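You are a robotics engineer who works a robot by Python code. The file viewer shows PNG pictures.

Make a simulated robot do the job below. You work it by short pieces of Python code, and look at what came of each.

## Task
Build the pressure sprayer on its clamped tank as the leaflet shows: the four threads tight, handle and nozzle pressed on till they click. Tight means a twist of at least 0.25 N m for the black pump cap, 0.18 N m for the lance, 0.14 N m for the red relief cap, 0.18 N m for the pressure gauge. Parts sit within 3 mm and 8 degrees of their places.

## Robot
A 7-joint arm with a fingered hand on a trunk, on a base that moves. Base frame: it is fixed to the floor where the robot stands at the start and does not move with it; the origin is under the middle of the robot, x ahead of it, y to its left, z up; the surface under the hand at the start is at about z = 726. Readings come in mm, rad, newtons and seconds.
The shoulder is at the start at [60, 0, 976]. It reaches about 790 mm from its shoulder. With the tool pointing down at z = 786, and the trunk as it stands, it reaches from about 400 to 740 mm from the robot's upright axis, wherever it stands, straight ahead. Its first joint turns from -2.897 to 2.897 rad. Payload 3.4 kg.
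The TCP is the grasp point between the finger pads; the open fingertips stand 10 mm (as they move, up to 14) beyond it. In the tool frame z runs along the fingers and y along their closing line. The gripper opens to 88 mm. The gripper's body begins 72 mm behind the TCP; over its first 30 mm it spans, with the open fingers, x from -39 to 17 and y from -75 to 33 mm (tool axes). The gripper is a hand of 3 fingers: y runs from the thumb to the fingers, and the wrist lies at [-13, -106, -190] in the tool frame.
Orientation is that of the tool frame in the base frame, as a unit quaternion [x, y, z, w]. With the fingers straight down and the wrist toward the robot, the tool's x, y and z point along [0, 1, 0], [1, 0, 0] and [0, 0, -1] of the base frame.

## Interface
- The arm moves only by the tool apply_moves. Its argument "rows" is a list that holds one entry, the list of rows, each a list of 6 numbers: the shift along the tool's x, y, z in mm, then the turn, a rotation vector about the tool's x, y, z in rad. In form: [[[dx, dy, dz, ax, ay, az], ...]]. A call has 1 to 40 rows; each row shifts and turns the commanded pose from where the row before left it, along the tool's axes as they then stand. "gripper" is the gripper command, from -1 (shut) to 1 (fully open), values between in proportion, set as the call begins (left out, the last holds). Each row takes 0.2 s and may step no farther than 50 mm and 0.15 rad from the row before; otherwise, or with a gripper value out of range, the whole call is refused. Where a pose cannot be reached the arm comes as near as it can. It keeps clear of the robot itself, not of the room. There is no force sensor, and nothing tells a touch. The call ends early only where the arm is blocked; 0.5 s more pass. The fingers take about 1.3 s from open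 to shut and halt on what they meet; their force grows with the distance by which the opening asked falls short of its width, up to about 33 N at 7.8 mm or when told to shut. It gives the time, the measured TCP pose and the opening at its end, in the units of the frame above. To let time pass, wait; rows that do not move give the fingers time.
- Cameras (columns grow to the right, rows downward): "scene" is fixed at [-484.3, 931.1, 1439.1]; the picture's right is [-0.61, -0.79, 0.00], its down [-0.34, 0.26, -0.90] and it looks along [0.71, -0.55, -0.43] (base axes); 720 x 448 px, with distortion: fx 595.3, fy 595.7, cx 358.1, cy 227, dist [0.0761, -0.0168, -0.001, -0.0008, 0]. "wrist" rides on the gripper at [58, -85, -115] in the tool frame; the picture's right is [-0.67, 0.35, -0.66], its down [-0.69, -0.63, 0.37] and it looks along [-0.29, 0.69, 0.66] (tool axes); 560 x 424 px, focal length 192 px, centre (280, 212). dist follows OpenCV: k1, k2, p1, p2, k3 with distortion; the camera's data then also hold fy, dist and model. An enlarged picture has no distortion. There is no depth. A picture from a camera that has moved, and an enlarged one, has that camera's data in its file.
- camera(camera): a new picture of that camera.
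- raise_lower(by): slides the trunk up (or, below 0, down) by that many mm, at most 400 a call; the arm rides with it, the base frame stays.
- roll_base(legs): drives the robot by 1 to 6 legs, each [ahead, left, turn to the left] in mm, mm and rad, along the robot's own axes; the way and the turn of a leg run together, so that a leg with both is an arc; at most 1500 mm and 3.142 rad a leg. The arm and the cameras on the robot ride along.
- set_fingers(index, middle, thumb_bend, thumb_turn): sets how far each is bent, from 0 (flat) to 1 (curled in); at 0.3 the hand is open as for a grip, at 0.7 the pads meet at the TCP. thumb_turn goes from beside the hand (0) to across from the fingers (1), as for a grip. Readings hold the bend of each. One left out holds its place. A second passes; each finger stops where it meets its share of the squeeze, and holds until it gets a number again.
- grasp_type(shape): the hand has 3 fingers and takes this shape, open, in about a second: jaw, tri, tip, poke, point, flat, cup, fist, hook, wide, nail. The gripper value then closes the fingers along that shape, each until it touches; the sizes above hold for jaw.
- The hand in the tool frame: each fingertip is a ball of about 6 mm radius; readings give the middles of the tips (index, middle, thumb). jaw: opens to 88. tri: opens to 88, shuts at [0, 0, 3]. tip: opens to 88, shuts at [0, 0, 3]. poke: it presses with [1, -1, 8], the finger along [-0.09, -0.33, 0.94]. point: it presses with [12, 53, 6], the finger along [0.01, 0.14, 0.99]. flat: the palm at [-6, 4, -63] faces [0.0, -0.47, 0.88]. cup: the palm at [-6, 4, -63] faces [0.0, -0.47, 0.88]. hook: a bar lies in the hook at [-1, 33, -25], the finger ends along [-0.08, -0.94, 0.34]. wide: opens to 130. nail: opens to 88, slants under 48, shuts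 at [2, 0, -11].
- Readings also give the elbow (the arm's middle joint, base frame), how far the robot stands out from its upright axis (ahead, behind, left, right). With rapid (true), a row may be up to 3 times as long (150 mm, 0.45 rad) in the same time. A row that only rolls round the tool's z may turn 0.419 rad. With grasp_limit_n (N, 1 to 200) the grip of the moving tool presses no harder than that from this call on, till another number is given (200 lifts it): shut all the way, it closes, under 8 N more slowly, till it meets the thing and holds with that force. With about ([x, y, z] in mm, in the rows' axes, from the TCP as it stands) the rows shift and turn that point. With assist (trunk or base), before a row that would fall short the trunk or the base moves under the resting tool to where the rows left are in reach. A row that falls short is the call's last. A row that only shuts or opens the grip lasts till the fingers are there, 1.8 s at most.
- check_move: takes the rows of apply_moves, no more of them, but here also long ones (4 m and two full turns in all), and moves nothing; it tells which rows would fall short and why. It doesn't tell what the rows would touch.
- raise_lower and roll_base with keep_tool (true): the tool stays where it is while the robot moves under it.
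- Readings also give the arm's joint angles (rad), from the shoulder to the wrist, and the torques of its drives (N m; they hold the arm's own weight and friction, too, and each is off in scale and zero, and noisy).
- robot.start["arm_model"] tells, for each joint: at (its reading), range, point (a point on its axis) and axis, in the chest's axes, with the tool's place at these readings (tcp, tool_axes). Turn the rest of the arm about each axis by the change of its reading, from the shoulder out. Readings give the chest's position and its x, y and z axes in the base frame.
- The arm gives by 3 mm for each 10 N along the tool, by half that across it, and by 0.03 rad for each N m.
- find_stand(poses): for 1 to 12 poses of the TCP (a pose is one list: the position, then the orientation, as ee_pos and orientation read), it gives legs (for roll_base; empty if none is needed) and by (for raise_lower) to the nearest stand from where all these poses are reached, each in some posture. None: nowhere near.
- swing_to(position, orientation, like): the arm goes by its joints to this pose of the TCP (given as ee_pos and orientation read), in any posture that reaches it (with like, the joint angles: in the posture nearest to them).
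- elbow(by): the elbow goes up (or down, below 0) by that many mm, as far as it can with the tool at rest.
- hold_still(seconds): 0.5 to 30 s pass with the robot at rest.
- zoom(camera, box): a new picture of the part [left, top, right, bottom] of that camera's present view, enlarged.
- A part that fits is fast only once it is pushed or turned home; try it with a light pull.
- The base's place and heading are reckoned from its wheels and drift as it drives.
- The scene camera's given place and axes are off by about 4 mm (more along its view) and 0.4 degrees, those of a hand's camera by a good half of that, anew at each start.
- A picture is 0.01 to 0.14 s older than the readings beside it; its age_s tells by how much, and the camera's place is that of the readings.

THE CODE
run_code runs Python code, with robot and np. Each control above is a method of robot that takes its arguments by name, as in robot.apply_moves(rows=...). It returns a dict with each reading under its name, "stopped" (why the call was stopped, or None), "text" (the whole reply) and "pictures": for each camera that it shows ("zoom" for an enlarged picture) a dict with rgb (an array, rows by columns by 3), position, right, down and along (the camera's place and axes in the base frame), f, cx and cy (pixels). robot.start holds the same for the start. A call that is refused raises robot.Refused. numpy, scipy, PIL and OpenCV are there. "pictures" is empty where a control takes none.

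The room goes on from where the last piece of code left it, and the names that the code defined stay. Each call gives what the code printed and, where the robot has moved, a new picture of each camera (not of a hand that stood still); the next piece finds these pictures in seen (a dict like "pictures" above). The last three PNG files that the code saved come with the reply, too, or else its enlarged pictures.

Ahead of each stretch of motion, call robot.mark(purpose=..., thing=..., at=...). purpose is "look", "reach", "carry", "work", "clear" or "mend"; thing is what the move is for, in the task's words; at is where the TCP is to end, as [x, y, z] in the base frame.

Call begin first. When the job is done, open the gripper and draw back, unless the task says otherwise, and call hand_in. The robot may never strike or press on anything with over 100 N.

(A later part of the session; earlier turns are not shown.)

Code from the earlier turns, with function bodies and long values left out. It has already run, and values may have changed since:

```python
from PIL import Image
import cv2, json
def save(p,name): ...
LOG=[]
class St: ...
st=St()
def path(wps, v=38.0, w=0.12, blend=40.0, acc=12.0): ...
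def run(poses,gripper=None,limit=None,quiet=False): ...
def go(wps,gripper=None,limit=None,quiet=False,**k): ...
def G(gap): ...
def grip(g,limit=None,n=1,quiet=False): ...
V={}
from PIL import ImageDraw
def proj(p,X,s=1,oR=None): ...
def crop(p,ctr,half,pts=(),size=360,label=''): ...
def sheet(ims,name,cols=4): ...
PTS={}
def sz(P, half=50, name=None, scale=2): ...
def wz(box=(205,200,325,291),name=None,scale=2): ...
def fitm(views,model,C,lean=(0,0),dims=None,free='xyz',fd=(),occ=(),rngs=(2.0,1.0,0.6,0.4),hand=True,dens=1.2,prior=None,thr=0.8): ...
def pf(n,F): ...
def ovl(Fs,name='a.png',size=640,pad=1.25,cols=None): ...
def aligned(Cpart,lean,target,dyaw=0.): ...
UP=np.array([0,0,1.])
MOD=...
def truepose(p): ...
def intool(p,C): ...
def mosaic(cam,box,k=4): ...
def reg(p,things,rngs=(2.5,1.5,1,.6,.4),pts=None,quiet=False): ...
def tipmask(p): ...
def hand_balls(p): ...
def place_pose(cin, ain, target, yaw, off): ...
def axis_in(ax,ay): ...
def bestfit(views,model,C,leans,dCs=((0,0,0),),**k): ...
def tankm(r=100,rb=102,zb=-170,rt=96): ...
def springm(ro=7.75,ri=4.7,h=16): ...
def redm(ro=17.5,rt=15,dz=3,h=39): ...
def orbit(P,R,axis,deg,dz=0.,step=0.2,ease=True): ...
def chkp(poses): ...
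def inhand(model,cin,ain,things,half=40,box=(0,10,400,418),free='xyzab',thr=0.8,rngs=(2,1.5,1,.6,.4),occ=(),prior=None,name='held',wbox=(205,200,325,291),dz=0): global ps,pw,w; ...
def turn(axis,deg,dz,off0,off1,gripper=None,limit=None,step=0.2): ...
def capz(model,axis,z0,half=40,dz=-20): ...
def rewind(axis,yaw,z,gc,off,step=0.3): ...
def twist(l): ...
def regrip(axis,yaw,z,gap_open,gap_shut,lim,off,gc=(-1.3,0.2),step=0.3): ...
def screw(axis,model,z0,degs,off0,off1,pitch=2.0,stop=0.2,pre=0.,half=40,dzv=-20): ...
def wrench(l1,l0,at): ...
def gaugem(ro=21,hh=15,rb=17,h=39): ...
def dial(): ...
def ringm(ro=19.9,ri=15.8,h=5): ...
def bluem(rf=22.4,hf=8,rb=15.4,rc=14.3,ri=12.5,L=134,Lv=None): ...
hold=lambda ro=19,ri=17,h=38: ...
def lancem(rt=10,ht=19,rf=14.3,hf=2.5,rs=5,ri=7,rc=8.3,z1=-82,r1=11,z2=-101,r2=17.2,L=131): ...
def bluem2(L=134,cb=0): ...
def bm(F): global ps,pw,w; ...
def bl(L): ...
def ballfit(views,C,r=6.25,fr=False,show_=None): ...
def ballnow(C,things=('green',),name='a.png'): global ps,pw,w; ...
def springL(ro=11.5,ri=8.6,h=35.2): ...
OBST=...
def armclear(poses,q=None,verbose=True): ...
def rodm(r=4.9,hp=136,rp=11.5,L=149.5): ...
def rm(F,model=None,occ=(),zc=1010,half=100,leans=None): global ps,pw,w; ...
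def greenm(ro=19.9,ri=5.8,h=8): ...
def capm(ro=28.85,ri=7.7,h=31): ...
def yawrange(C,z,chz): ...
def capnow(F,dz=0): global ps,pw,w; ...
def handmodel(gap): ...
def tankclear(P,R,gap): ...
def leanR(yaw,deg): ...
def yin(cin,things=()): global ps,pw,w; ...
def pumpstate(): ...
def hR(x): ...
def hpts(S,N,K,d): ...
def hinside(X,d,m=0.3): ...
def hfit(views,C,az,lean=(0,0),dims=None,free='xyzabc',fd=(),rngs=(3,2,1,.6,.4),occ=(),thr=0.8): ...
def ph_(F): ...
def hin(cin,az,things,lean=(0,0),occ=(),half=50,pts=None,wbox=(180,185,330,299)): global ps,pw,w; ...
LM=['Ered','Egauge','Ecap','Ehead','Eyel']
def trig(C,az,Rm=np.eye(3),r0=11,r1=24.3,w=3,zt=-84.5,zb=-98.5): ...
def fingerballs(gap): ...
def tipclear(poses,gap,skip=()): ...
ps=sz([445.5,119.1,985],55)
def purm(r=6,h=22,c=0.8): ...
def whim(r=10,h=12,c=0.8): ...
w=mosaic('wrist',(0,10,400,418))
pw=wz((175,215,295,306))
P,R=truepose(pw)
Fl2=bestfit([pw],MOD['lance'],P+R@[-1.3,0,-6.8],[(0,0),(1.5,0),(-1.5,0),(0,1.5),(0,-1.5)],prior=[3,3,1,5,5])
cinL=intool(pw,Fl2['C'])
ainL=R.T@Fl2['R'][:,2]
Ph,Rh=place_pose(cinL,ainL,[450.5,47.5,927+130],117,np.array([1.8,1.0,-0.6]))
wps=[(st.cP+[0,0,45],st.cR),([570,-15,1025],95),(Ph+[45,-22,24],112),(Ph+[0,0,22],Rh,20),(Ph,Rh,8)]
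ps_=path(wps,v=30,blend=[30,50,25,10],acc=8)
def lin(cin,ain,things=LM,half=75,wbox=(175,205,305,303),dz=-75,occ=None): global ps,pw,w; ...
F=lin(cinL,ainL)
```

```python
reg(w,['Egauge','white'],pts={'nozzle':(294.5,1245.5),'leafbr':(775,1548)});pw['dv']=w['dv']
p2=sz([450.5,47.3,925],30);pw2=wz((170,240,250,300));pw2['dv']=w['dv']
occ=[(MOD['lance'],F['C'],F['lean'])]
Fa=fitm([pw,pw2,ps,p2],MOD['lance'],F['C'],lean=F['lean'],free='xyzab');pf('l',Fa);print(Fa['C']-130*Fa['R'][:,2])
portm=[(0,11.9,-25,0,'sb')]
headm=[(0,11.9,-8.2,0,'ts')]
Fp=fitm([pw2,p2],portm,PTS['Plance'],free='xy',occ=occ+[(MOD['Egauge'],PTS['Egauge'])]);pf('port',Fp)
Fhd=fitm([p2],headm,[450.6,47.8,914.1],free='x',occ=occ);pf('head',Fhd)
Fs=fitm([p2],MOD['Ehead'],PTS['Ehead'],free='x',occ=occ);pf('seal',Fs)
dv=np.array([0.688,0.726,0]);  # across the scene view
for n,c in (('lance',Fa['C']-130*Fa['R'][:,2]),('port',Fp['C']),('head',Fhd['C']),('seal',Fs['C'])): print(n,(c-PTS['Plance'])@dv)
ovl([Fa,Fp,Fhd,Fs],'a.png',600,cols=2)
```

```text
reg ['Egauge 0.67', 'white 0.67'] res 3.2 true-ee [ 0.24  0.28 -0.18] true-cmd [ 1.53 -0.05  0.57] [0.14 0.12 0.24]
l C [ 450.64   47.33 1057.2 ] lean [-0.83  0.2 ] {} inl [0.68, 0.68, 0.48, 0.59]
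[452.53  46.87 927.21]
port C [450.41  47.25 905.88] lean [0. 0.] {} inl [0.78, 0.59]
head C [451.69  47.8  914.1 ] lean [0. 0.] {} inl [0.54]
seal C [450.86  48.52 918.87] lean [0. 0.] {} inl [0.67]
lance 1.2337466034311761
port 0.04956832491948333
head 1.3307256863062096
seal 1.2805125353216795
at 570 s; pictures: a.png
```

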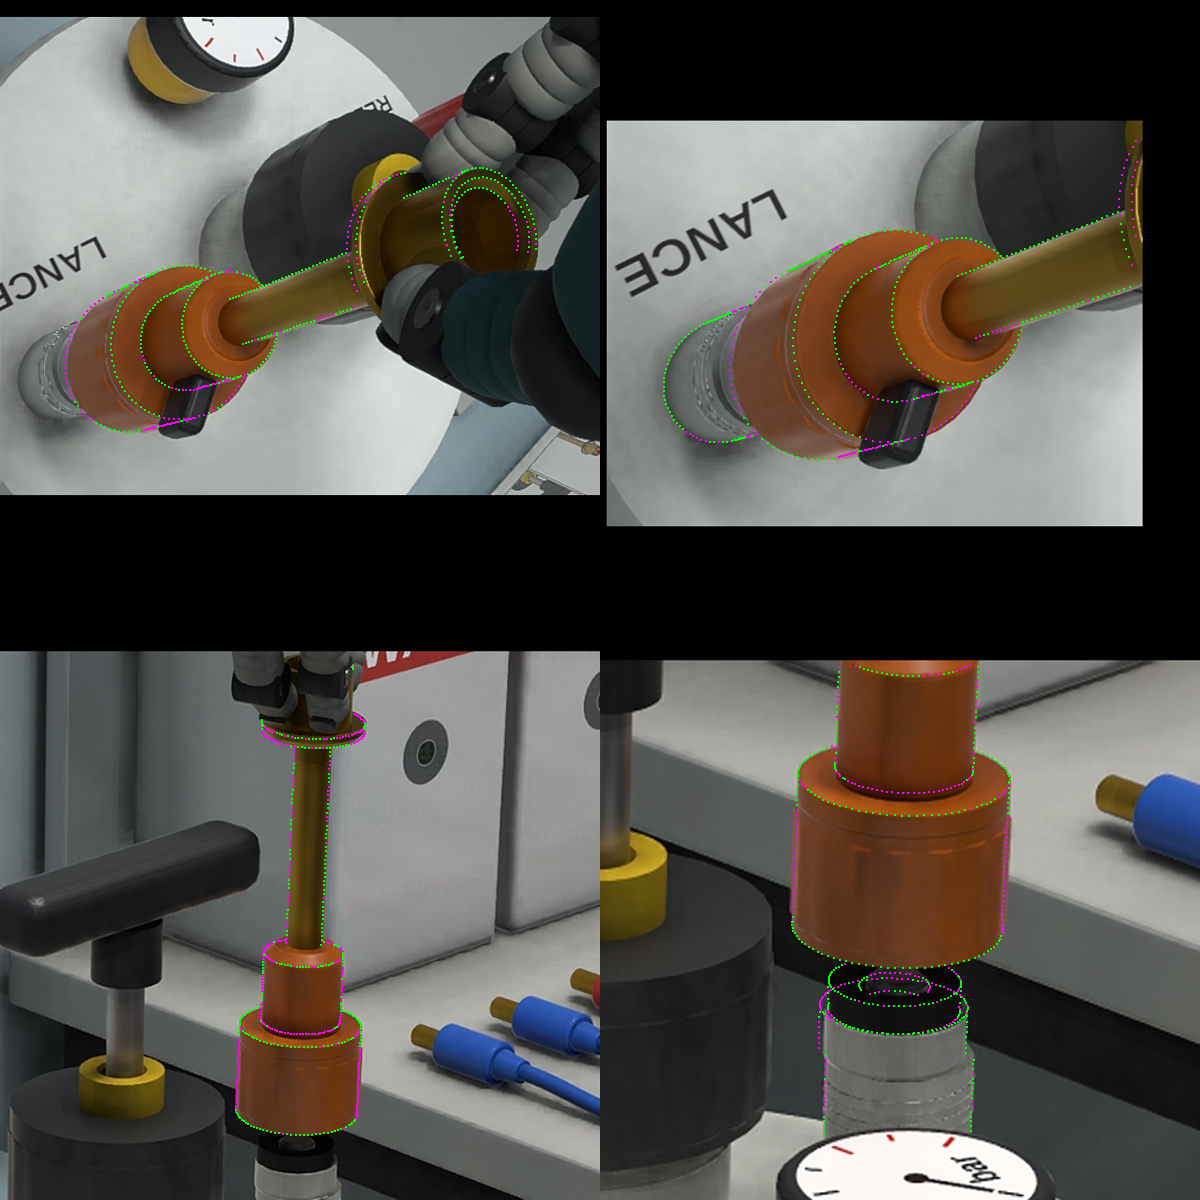

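```python
l0=LOG[-1];Bm=Fa['C']-130*Fa['R'][:,2]
P,R=aligned(Bm,Fa['lean'],[450.9,48.25,922.0])
go([(P,R,3),(P+[0,0,-12.5],R,3.5)],blend=1)
print(wrench(LOG[-1],l0,st.P)[0])
LM2=['Egauge','white','Ecap']
F=lin(F['cin'],F['ain'],LM2);ovl([F],'a.png',760)
```

```text
t=572.2 P [ 448.6   45.8 1035.9] yaw 117.3 lean [-0.6  -1.91] | cmd-P [-0.91  1.08 -2.4 ] rot [-0.22 -0.09 -0.31] | gap 13.3 stopped None
    q [ 0.38  0.2   0.29  1.67  0.51  1.65 -2.2 ] tq [0.41, -4.6, 0.28, -5.11, 0.29, 0.39, 0.02] chest [59.9, 0.8, 1029.6] tips [[5.0, 11.5, 3.1], [-10.1, 11.4, 3.0], [0.0, -14.1, 3.2]]
[ 1.86 -0.59  0.51  0.08  0.4   0.17]
reg ['Egauge 0.61', 'white 0.79', 'Ecap 0.65'] res 0.6 true-ee [ 0.74  0.66 -0.84] true-cmd [ 1.65 -0.42  1.56] [0.13 0.01 0.11]
lance C [ 451.06   47.52 1040.36] lean [-0.15 -0.85] {} inl [0.68, 0.54]
   bottom [451.41  49.46 910.37] in tool [-2.15  0.29 -5.24] [-0.91  0.63]
at 572 s; pictures: scene, wrist, a.png
```

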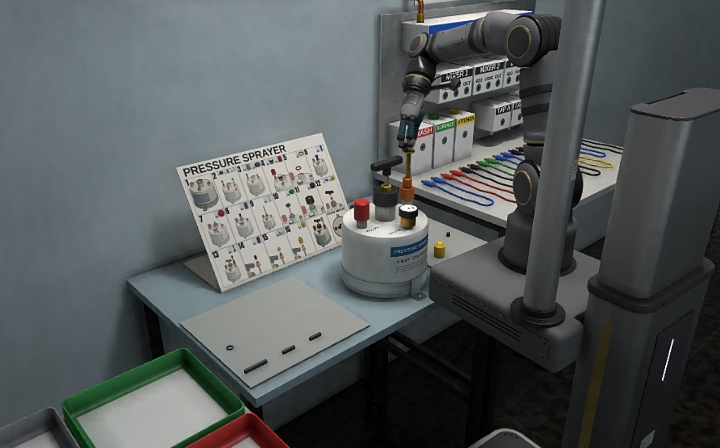

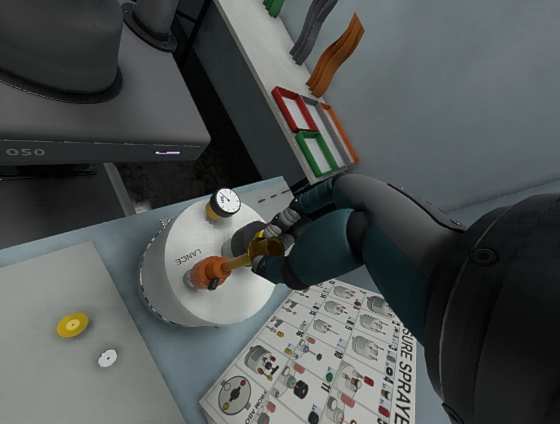

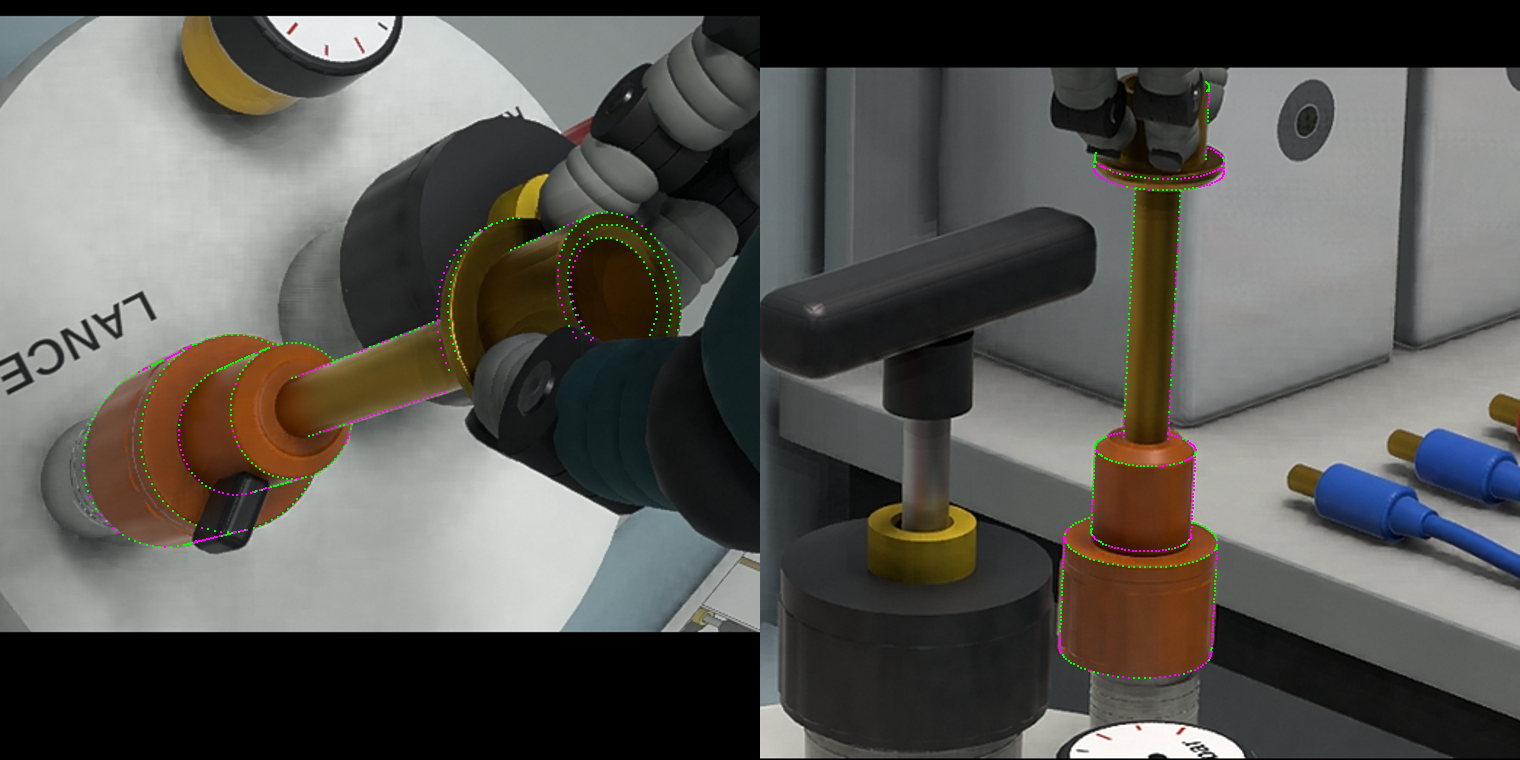

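```python
P,R=aligned(F['B'],F['lean'],[450.35,47.1,908.0])
go([(P,R,2),(P+[0,0,-6],R,2.5)],blend=1)
print(wrench(LOG[-1],l0,st.P)[0])
F=lin(F['cin'],F['ain'],LM2);ovl([F],'a.png',760)
```

```text
t=573.9 P [ 449.1   44.3 1026.9] yaw 117.2 lean [-0.4 -0.8] | cmd-P [-2.14  2.05 -1.74] rot [ 0.04 -0.14 -0.19] | gap 14.2 stopped None
    q [ 0.37  0.21  0.29  1.68  0.49  1.62 -2.2 ] tq [0.41, -4.32, 0.04, -4.8, 0.15, -0.2, -0.01] chest [59.3, 1.4, 1030.4] tips [[5.0, 11.5, 3.1], [-8.4, 12.3, 3.6], [0.2, -12.6, 1.4]]
[ 1.22 -0.12 -2.15 -0.02 -0.06 -0.09]
reg ['Egauge 0.60', 'white 0.74', 'Ecap 0.75'] res 0.8 true-ee [-0.11  1.86 -0.32] true-cmd [ 2.03 -0.19  1.42] [-0.11  0.08  0.19]
lance C [ 450.26   47.7  1032.67] lean [-0.05  0.28] {} inl [0.71, 0.5]
   bottom [450.38  47.06 902.67] in tool [-1.92  0.84 -6.06] [-0.82  0.72]
at 574 s; pictures: scene, wrist, a.png
```

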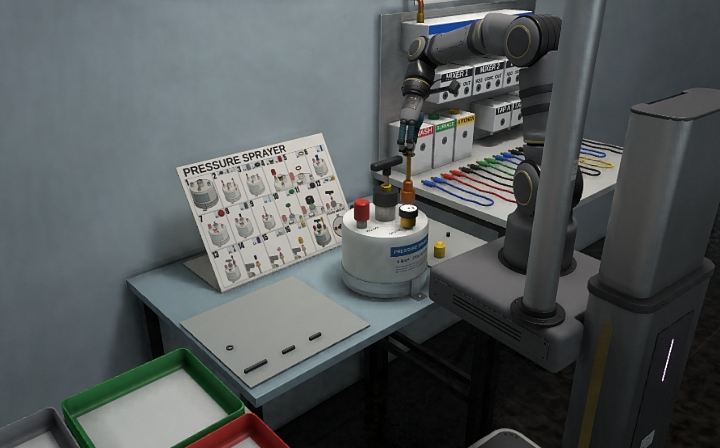

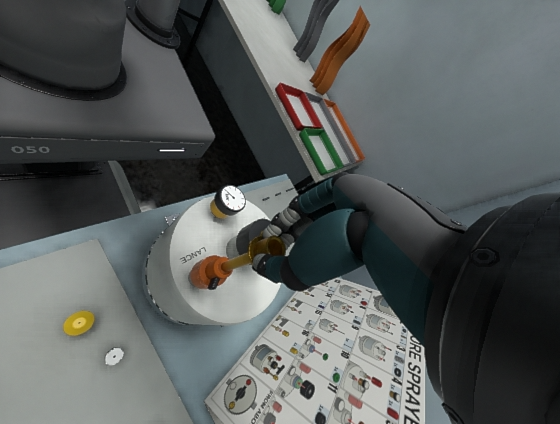

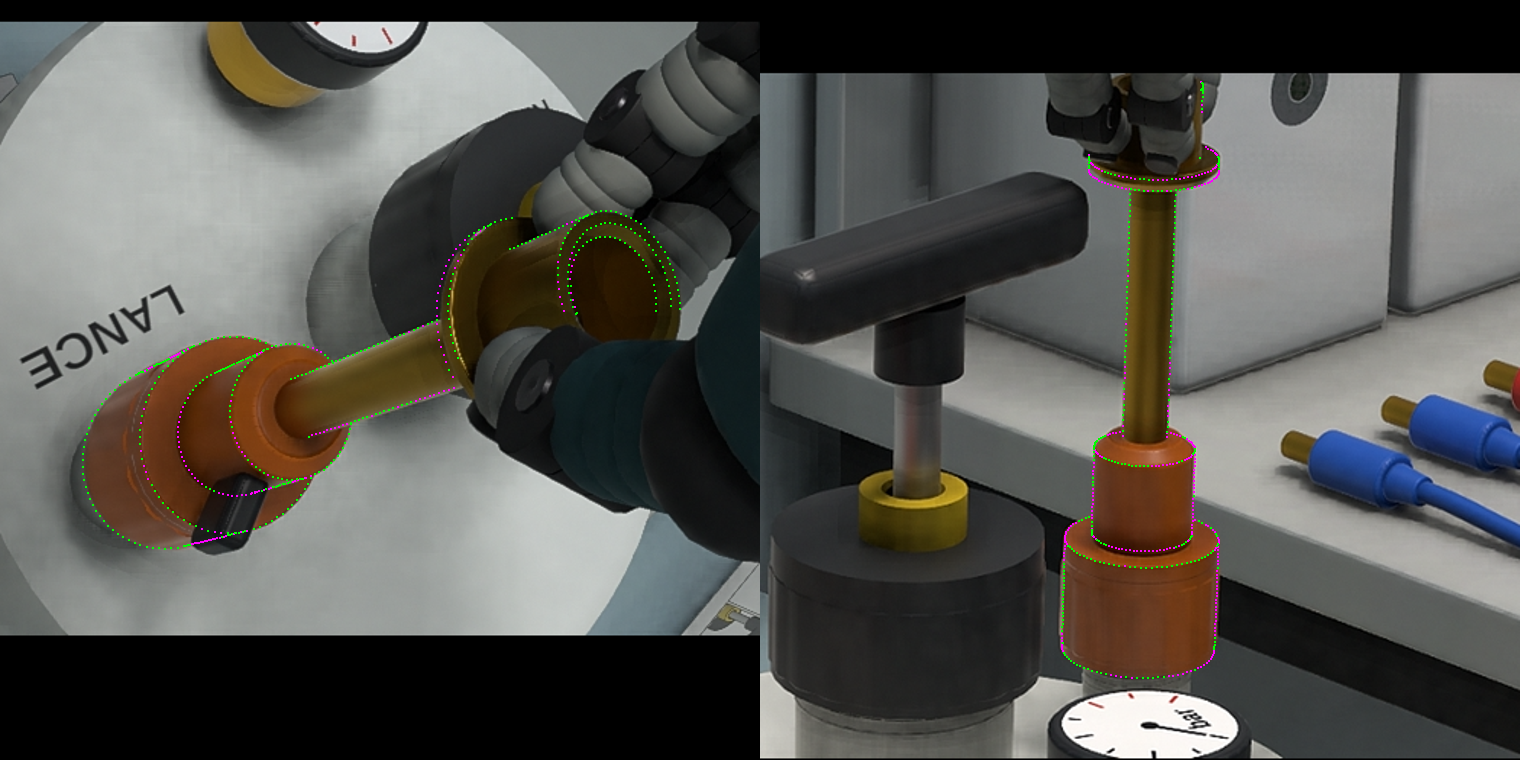

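```python
go([(st.cP+[0.1,-0.2,-4],st.cR,2.5)])
print(wrench(LOG[-1],l0,st.P)[0])
F=lin(F['cin'],F['ain'],LM2)
def trigaz(F,views,az0,span=25):
    out=[]
    azs=np.arange(az0-span,az0+span+.1,0.5);sc=np.zeros(len(azs))
    for p in views:
        im=p['rgb'].astype(float);dark=np.clip((75-im.max(2))/20,-1,1)
        for i,a in enumerate(azs):
            uv=proj(p,trig(F['C'],a,F['R'],11.3,20.9,2.3,-86.9,-98.2));m=np.zeros(dark.shape,np.uint8)
            cv2.fillConvexPoly(m,np.round(cv2.convexHull(uv.astype(np.float32))*8).astype(np.int32),1,shift=3);sc[i]+=dark[m>0].mean() if m.any() else 0
    a=azs[sc>=sc.max()-0.015].mean();print('trigger az %.1f score %.2f'%(a,sc.max()/len(views)));return a
azT=trigaz(F,[pw],-49)
c=proj(pw,F['C']-92*F['R'][:,2]);sheet([crop(pw,np.round(c),110,[proj(pw,trig(F['C'],azT,F['R'],11.3,20.9,2.3,-86.9,-98.2))],700),crop(ps,(360,225),220,(),700)],'a.png')
F0=dict(C=PTS['lance'],R=np.eye(3));print(trigaz(F0,[V['w13']],-86),trigaz(F0,[V['w15']],-86))
```

```text
t=575.0 P [ 448.9   45.4 1026.3] yaw 117.2 lean [-0.42 -0.69] | cmd-P [-1.84  0.75 -5.14] rot [ 0.15 -0.12 -0.19] | gap 13.5 stopped None
    q [ 0.37  0.21  0.29  1.69  0.49  1.62 -2.2 ] tq [0.33, -3.17, -0.4, -3.09, -0.38, -0.9, -0.08] chest [58.9, 1.5, 1030.4] tips [[4.6, 10.8, 3.1], [-9.8, 12.1, 2.0], [-0.7, -14.2, 1.9]]
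[-2.55  0.41 -9.11 -0.12 -0.97 -0.51]
reg ['Egauge 0.61', 'white 0.75', 'Ecap 0.67'] res 1.3 true-ee [-0.25  0.88 -0.64] true-cmd [1.6  0.12 4.5 ] [-0.03  0.06  0.25]
lance C [ 450.41   47.49 1032.69] lean [-0.    0.23] {} inl [0.69, 0.5]
   bottom [450.42  46.97 902.69] in tool [-2.21  0.33 -7.  ] [-0.89  0.71]
trigger az -50.0 score 0.98
trigger az -85.0 score 0.89
trigger az -84.5 score 0.93
-85.0 -84.5
at 575 s; pictures: scene, wrist, a.png
```

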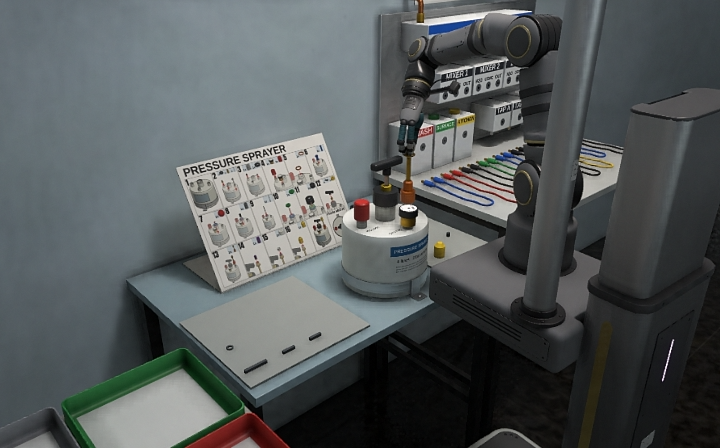

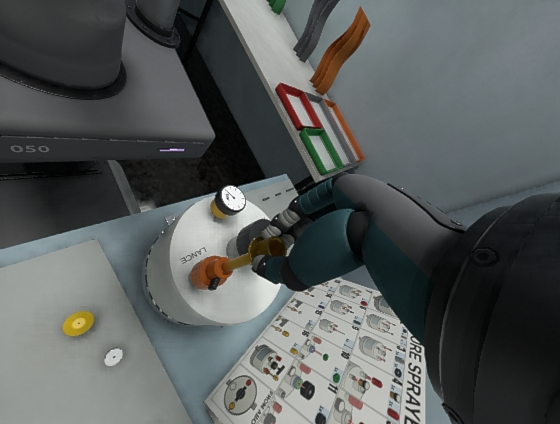

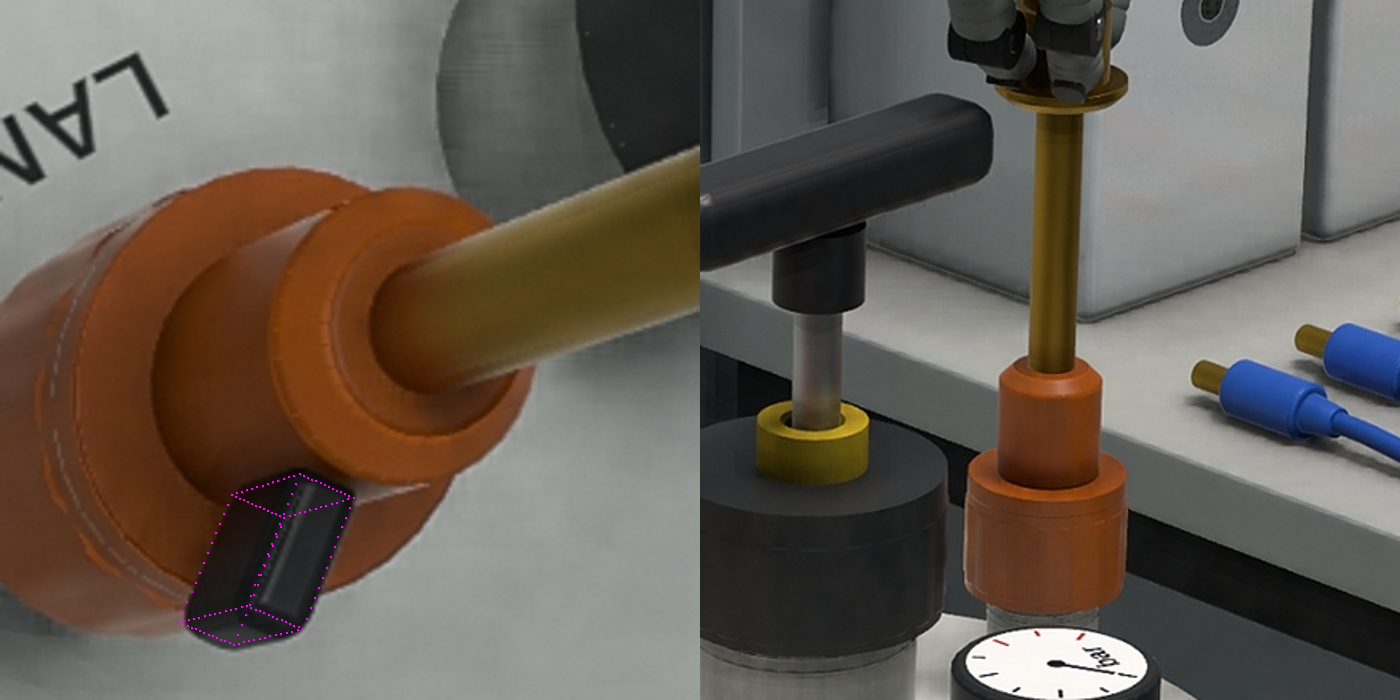

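```python
AL=np.array([450.41,47.25,0]);OFL=np.array([1.8,0.0])
chkp(orbit(st.cP,st.cR,AL,-262,-1.4))
robot.mark(purpose='work',thing='lance',at=[450,47,1024])
turn(AL,-131,-0.2,(1.6,0.12),OFL)
print(wrench(LOG[-1],l0,st.P)[0])
F=lin(F['cin'],F['ain'],LM);azT=trigaz(F,[pw],-180,40);ovl([F],'a.png',760)
```

```text
every row is in reach

 t=579.2 P [ 449.4   48.4 1024.4] yaw -13.6 lean [-0.46  0.95] | cmd-P [-0.38  0.81 -3.44] rot [-0.    0.17 -0.37] | gap 15.4 stopped None
    q [ 0.51 -0.52  0.62  2.31  0.1   0.64  0.31] tq [0.21, 0.45, -0.64, -3.55, 0.09, 0.03, 0.06] chest [58.0, 0.3, 1030.5] tips [[4.6, 10.8, 3.1], [-8.7, 12.0, 3.1], [-0.7, -14.2, 1.9]]
[20.81 -0.69 -9.32 -0.15  2.64 -0.35]
reg ['Ered 0.68', 'Egauge 0.88', 'Ecap 0.59', 'Ehead 0.25', 'Eyel 0.74'] res 5.2 true-ee [ 1.81  1.6  -0.58] true-cmd [2.18 0.79 2.86] [-0.09 -0.25  0.43]
lance C [ 450.19   48.06 1032.33] lean [0.04 0.13] {} inl [0.75, 0.43]
   bottom [450.1   47.77 902.33] in tool [-2.26 -0.42 -8.47] [-0.76  0.78]
trigger az -176.0 score 0.92
at 579 s; pictures: scene, wrist, a.png
```

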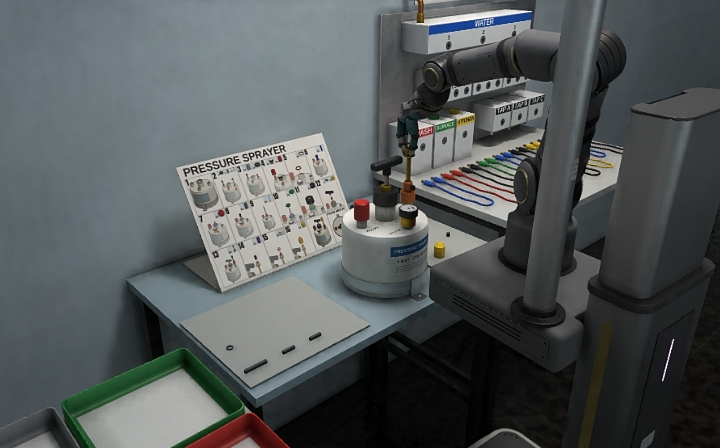

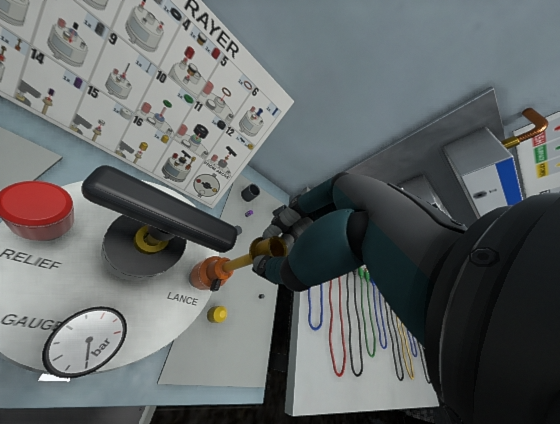

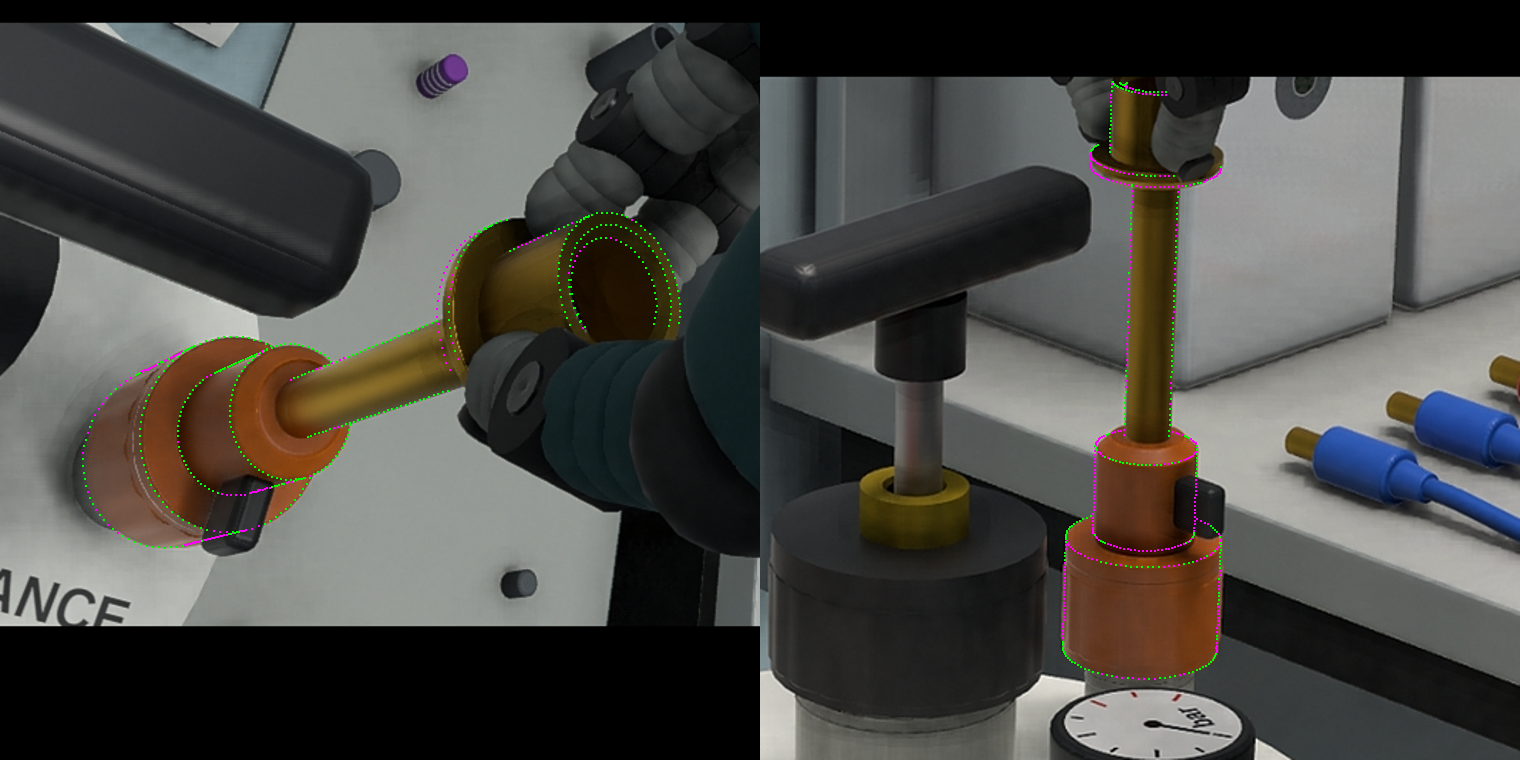

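```python
def lz(z0):
    p=sz(np.r_[AL[:2],z0-100],40);F=fitm([p],MOD['lance'],np.r_[AL[:2],z0],free='z',rngs=(1.5,1,.6,.4),occ=[(MOD['Egauge'],PTS['Egauge'])]);return F['C'][2],F['inl'][0],p
z0=lz(1032.3);print(z0[:2])
turn(AL,-131,-0.7,OFL,OFL)
z1=lz(1031.6);print(z1[:2],twist(st.r)[0])
F=lin(F['cin'],F['ain'],LM);azT=trigaz(F,[pw],55,40);ovl([F],'a.png',760)
```

```text
(np.float64(1032.1924423082842), 0.51)
 t=582.7 P [ 452.9   44.3 1024.3] yaw -144.9 lean [ 1.18 -0.22] | cmd-P [-3.08  1.35 -4.04] rot [ 0.19 -0.27 -0.09] | gap 14.3 stopped None
    q [ 1.98 -0.83  1.72  1.49  0.3   1.95  2.19] tq [-0.43, 4.89, -2.86, -2.1, 0.41, 0.06, -0.02] chest [58.5, 0.5, 1030.7] tips [[4.6, 10.8, 3.1], [-8.7, 12.0, 3.1], [0.3, -14.2, 2.7]]
(np.float64(1031.3794194388481), 0.59) 0.044005525892807866
reg ['Ered 0.59', 'Egauge 0.30', 'Ecap 0.54', 'Ehead 0.29', 'Eyel 0.79'] res 5.9 true-ee [-1.36  0.77 -1.77] true-cmd [ 1.72 -0.58  2.27] [-0.25  0.24  0.33]
lance C [ 450.44   47.7  1031.29] lean [0.   0.05] {} inl [0.68, 0.44]
   bottom [450.44  47.58 901.29] in tool [-2.9  -0.5  -8.72] [-0.84  0.81]
trigger az 58.2 score 0.91
at 583 s; pictures: scene, wrist, a.png
```

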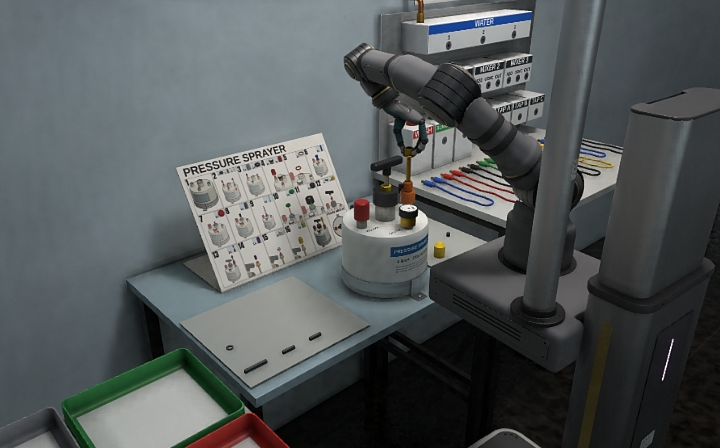

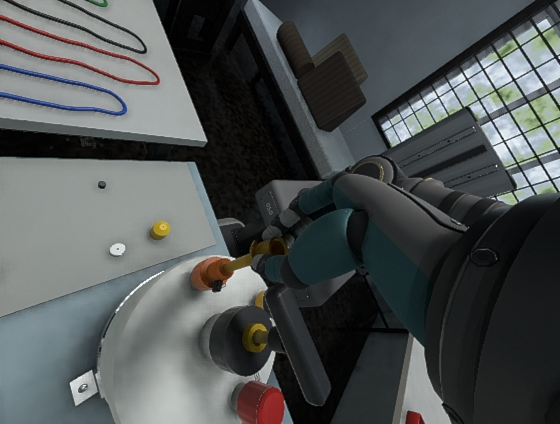

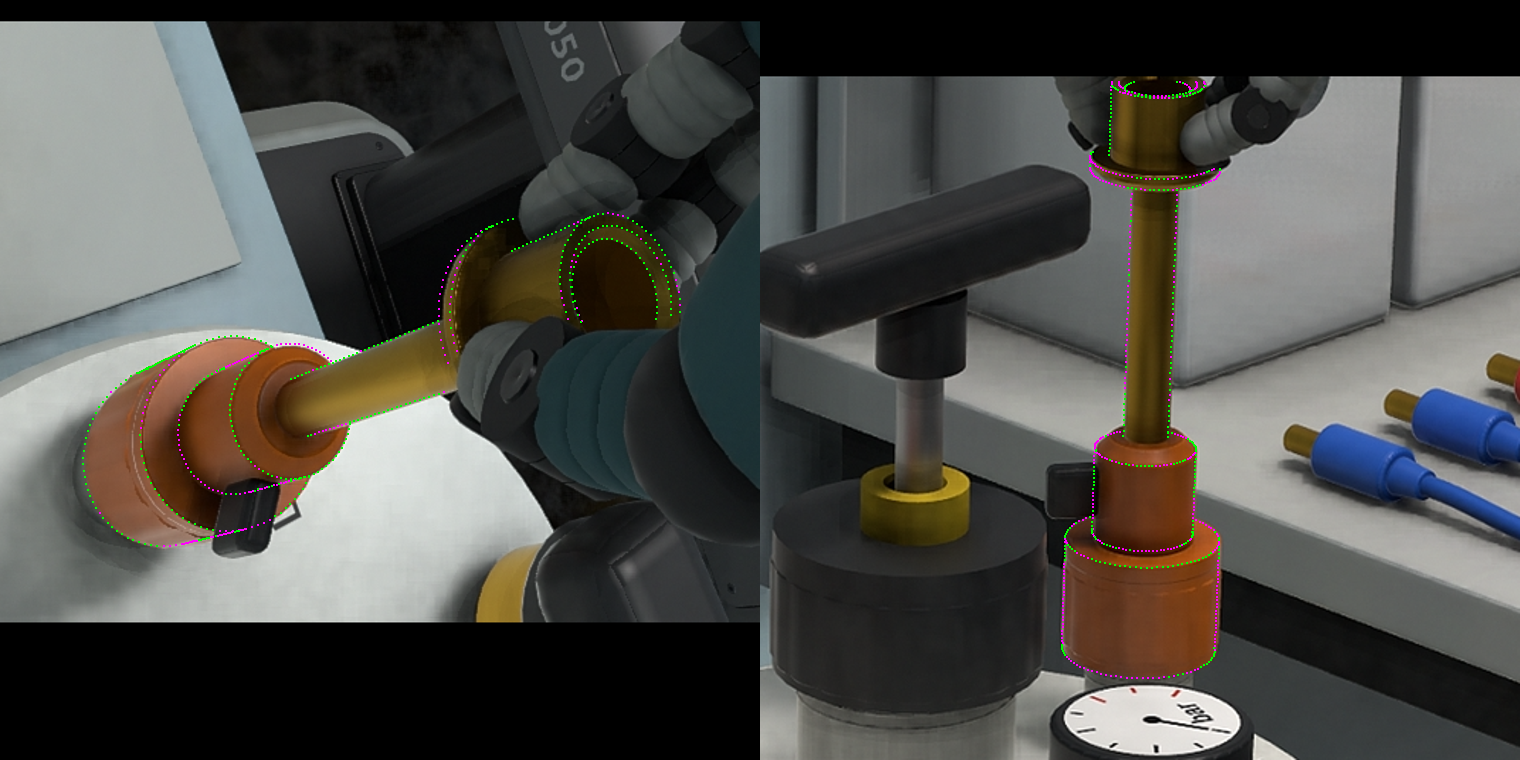

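```python
p=sz([450.4,47.3,1028],32);Pt,Rt=truepose(w)
grid=[]
for x in (5,):
    pts=np.array([[x,y,z] for y in range(0,45,5) for z in range(-30,11,5)],float);grid.append(proj(p,Pt+pts@Rt.T))
pts=np.array([[0,y,z] for y in range(-45,0,5) for z in range(-30,11,5)],float);grid.append(proj(p,Pt+pts@Rt.T))
grid.append(proj(p,Pt+np.array(st.r['fingertips'])@Rt.T))
im=Image.fromarray(np.clip(p['rgb']*1.6,0,255).astype(np.uint8)).resize((1440,900),Image.BICUBIC);d=ImageDraw.Draw(im)
for g,c in zip(grid,[(255,0,255),(0,255,0),(0,255,255)]):
    for u,v in g: d.ellipse([2*u-2,2*v-2,2*u+3,2*v+3],fill=c)
im.save('a.png')
```

```text
at 583 s; pictures: a.png
```

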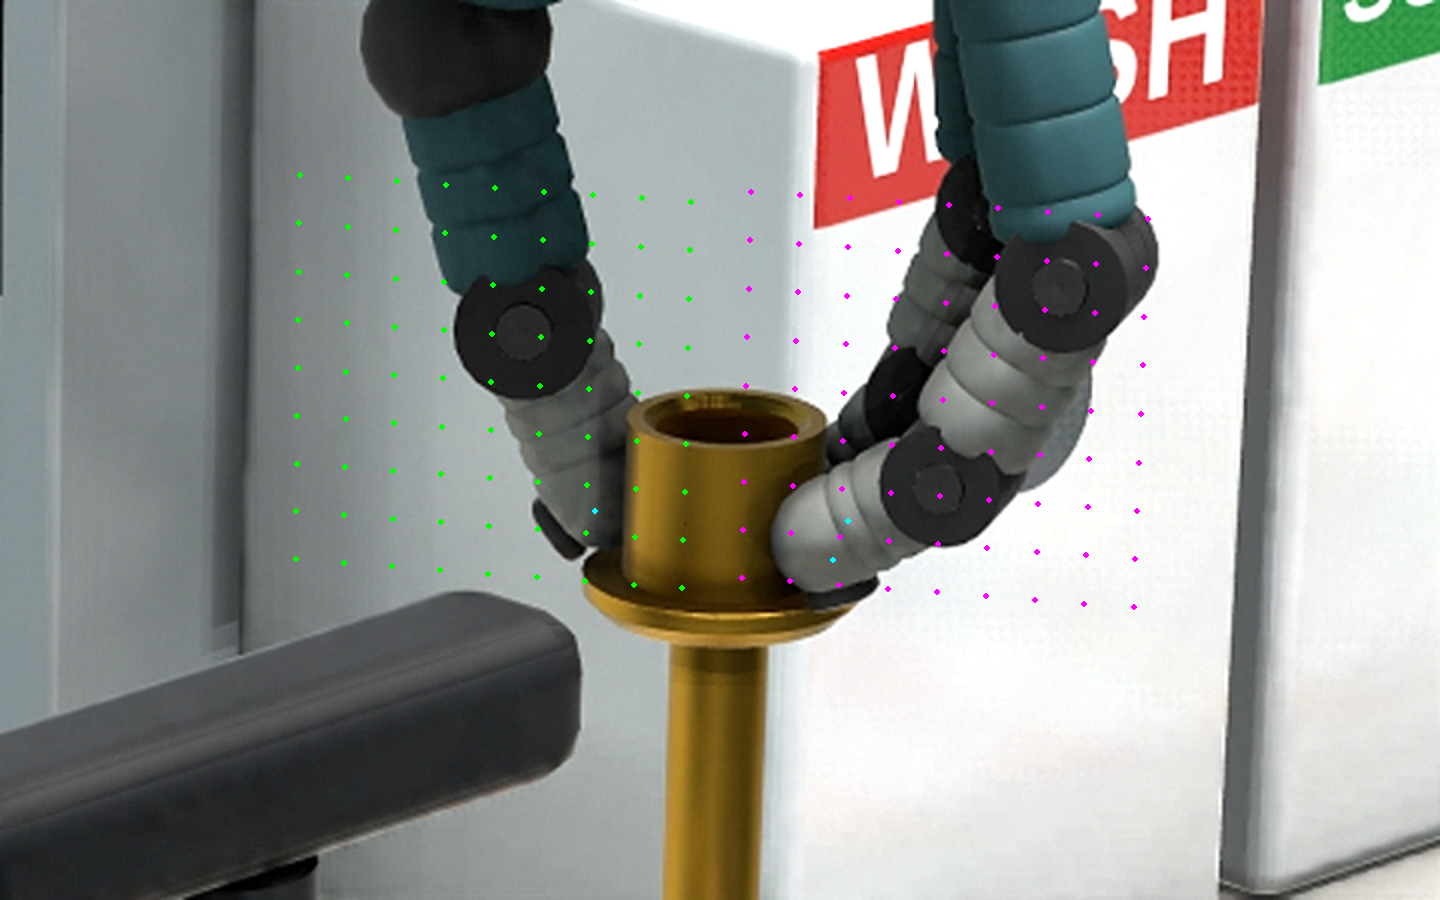

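```python
def lrewind(yaw,z,off,gap_open=24):
    grip(G(gap_open),quiet=True)
    ps_=rewind(AL,yaw,z,np.array([-2.0,0.2]),off,0.3);zc0=st.cP[2];zt=ps_[-1][0][2]
    zs=max(zt,1026.0)
    n=len(ps_)
    for i,(p,r) in enumerate(ps_):
        p[2]=zc0+(zs-zc0)*min(1,(i+1)/2) if i<n-3 else zs+(zt-zs)*(i-(n-4))/3
    return ps_
ps_=lrewind(160,1027.2,(1.7,0.0,0.6));chkp(ps_);run(ps_)
F=lin([-2,0.2,-4],[0,0,-1],LM2);ovl([F],'a.png',760)
```

```text
every row is in reach

Traceback (most recent call last):
  File "code217", line 9, in <module>
    ps_=lrewind(160,1027.2,(1.7,0.0,0.6));chkp(ps_);run(ps_)
                                                    ~~~^^^^^
  File "code12", line 49, in run
    r=robot.apply_moves(rows=[torows(ps)],**kw);upd(r);st.cP,st.cR=ps[-1][0].copy(),ps[-1][1].copy()
Refused: row 2 steps farther than a row can; nothing moved
at 584 s; pictures: scene, wrist
```

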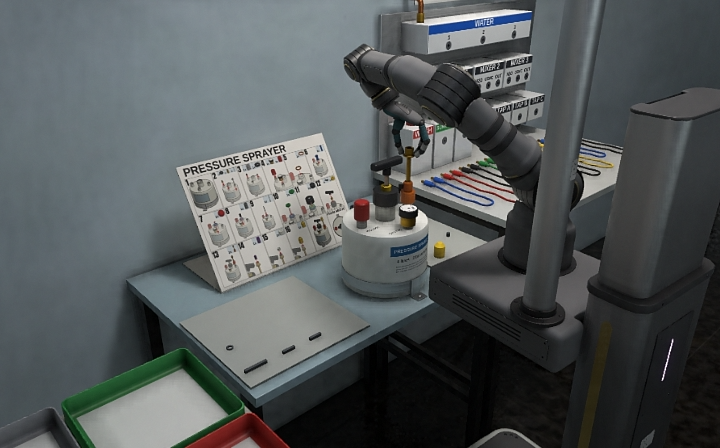

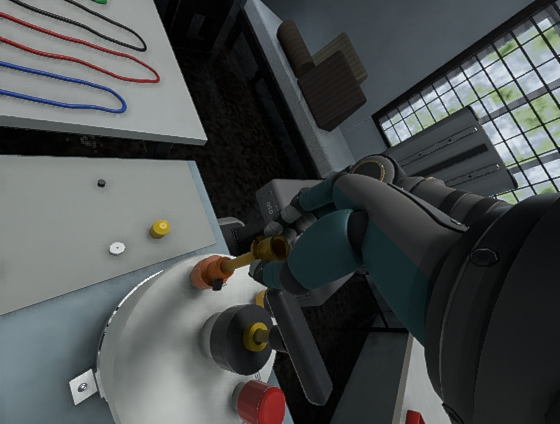

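```python
def lrew(yaw,z,off):
    ps_=rewind(AL,yaw,z,np.array([-2.0,0.2]),off,0.3);zt=ps_[-1][0][2];zs=max(zt,1026.0)
    for p,r in ps_[:-1]: p[2]=zs
    return ps_
ps_=lrew(160,1027.2,(1.7,0.0,0.6));run(ps_)
F=lin([-2,0.2,-4],[0,0,-1],LM2);ovl([F],'a.png',760)
```

```text
t=589.0 P [ 449.7   44.9 1027.7] yaw 160.0 lean [ 0.16 -0.03] | cmd-P [-1.49  0.4  -1.1 ] rot [-0.03 -0.16 -0.05] | gap 25.1 stopped None
    q [-0.34  0.4  -0.38  1.44  0.34  1.95 -2.83] tq [-0.25, -5.59, -0.65, -5.08, -0.02, 0.59, -0.01] chest [58.1, 1.3, 1029.4] tips [[5.0, 17.9, 3.4], [-8.4, 17.7, 2.8], [0.3, -18.1, 1.9]]
reg ['Egauge 0.35', 'white 0.64', 'Ecap 0.64'] res 0.4 true-ee [0.93 0.89 0.45] true-cmd [2.41 0.49 1.55] [0.02 0.1  0.01]
lance C [ 450.12   47.43 1031.37] lean [-0.13  0.15] {} inl [0.68, 0.47]
   bottom [450.42  47.1  901.37] in tool [-1.37  1.04 -3.21] [-0.07  0.28]
at 589 s; pictures: scene, wrist, a.png
```

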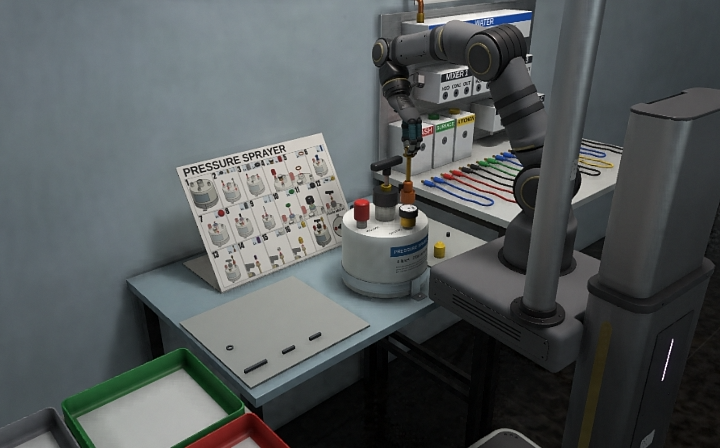

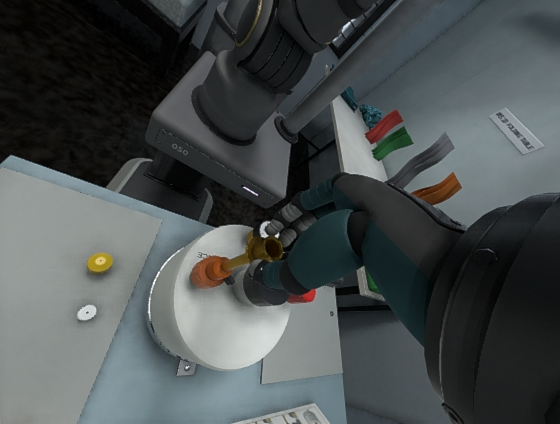

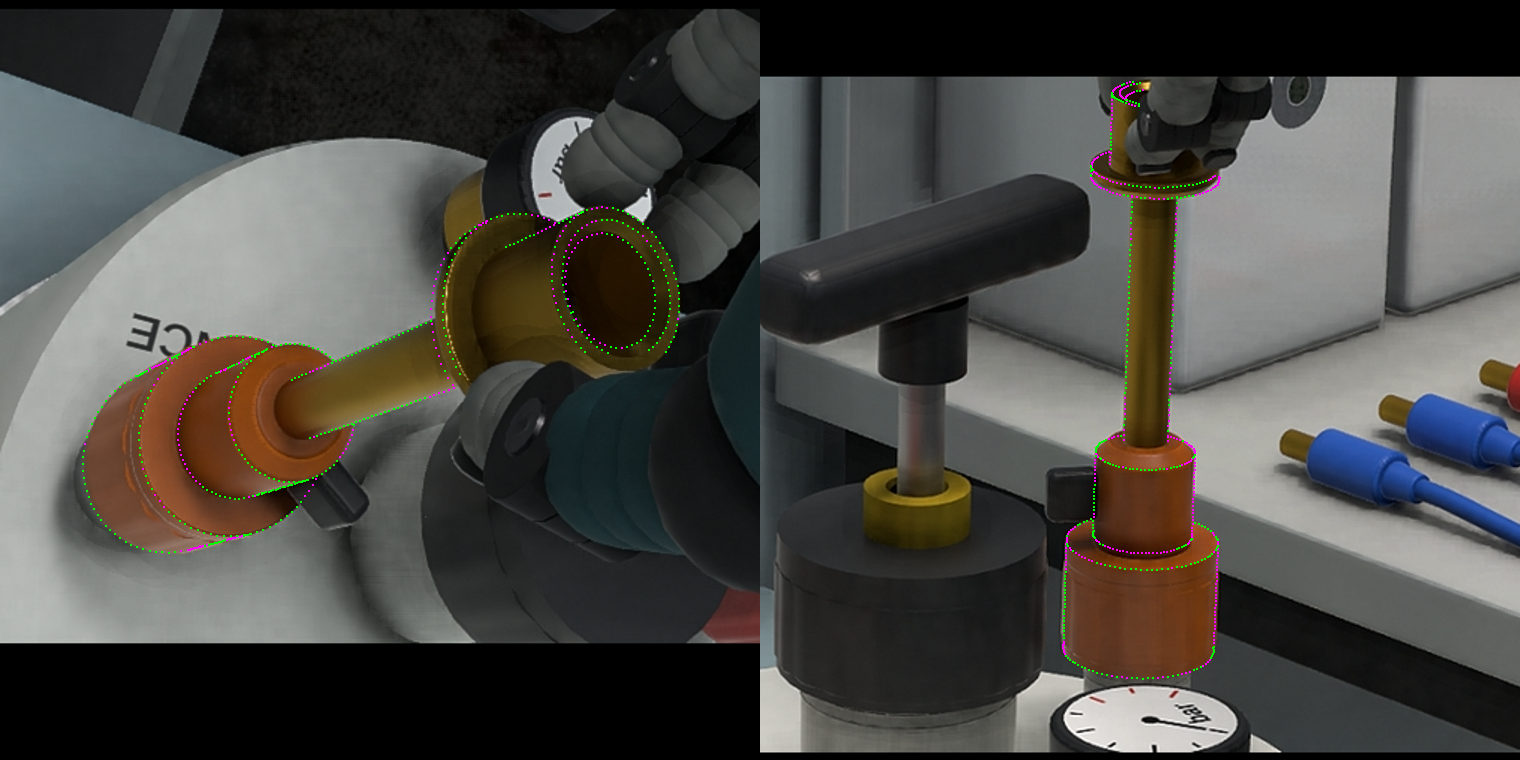

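```python
run([(st.cP+st.cR@[0.3,0.6,1.2],st.cR)],quiet=True,gripper=G(11.5),limit=16)
grip(G(11.5),limit=16,quiet=True)
chkp(orbit(st.cP,st.cR,AL,-308,-1.2))
turn(AL,-308,-1.0,(2.3,0.4),(1.7,-0.3))
z1=lz(1029.7);print(z1[:2],twist(st.r)[0])
F=lin([-2,0.2,-5],[0,0,-1],LM);azT=trigaz(F,[pw],120,40);ovl([F],'a.png',760)
```

```text
every row is in reach

 t=596.6 P [ 451.3   45.8 1026.6] yaw -147.8 lean [0.31 0.09] | cmd-P [-1.66  0.31 -2.2 ] rot [ 0.09 -0.31 -0.2 ] | gap 13.3 stopped None
    q [ 2.   -0.76  1.78  1.48  0.27  1.96  2.3 ] tq [-0.79, 5.57, -3.28, -4.63, 0.33, 1.15, -0.05] chest [59.6, 0.6, 1029.8] tips [[6.0, 11.9, 2.9], [-8.7, 13.4, 3.6], [0.9, -12.6, 2.2]]
(np.float64(1029.8115191485306), 0.56) 0.09103174938222278
reg ['Ered 0.58', 'Egauge 0.33', 'Ecap 0.55', 'Ehead 0.27', 'Eyel 0.80'] res 4.7 true-ee [ 0.7   0.66 -1.  ] true-cmd [2.35 0.35 1.2 ] [-0.19  0.28  0.27]
lance C [ 450.41   47.8  1029.7 ] lean [-0.06  0.09] {} inl [0.78, 0.46]
   bottom [450.55  47.61 899.7 ] in tool [-1.98  0.64 -4.1 ] [-0.09  0.34]
trigger az 123.2 score 0.49
at 597 s; pictures: scene, wrist, a.png
```

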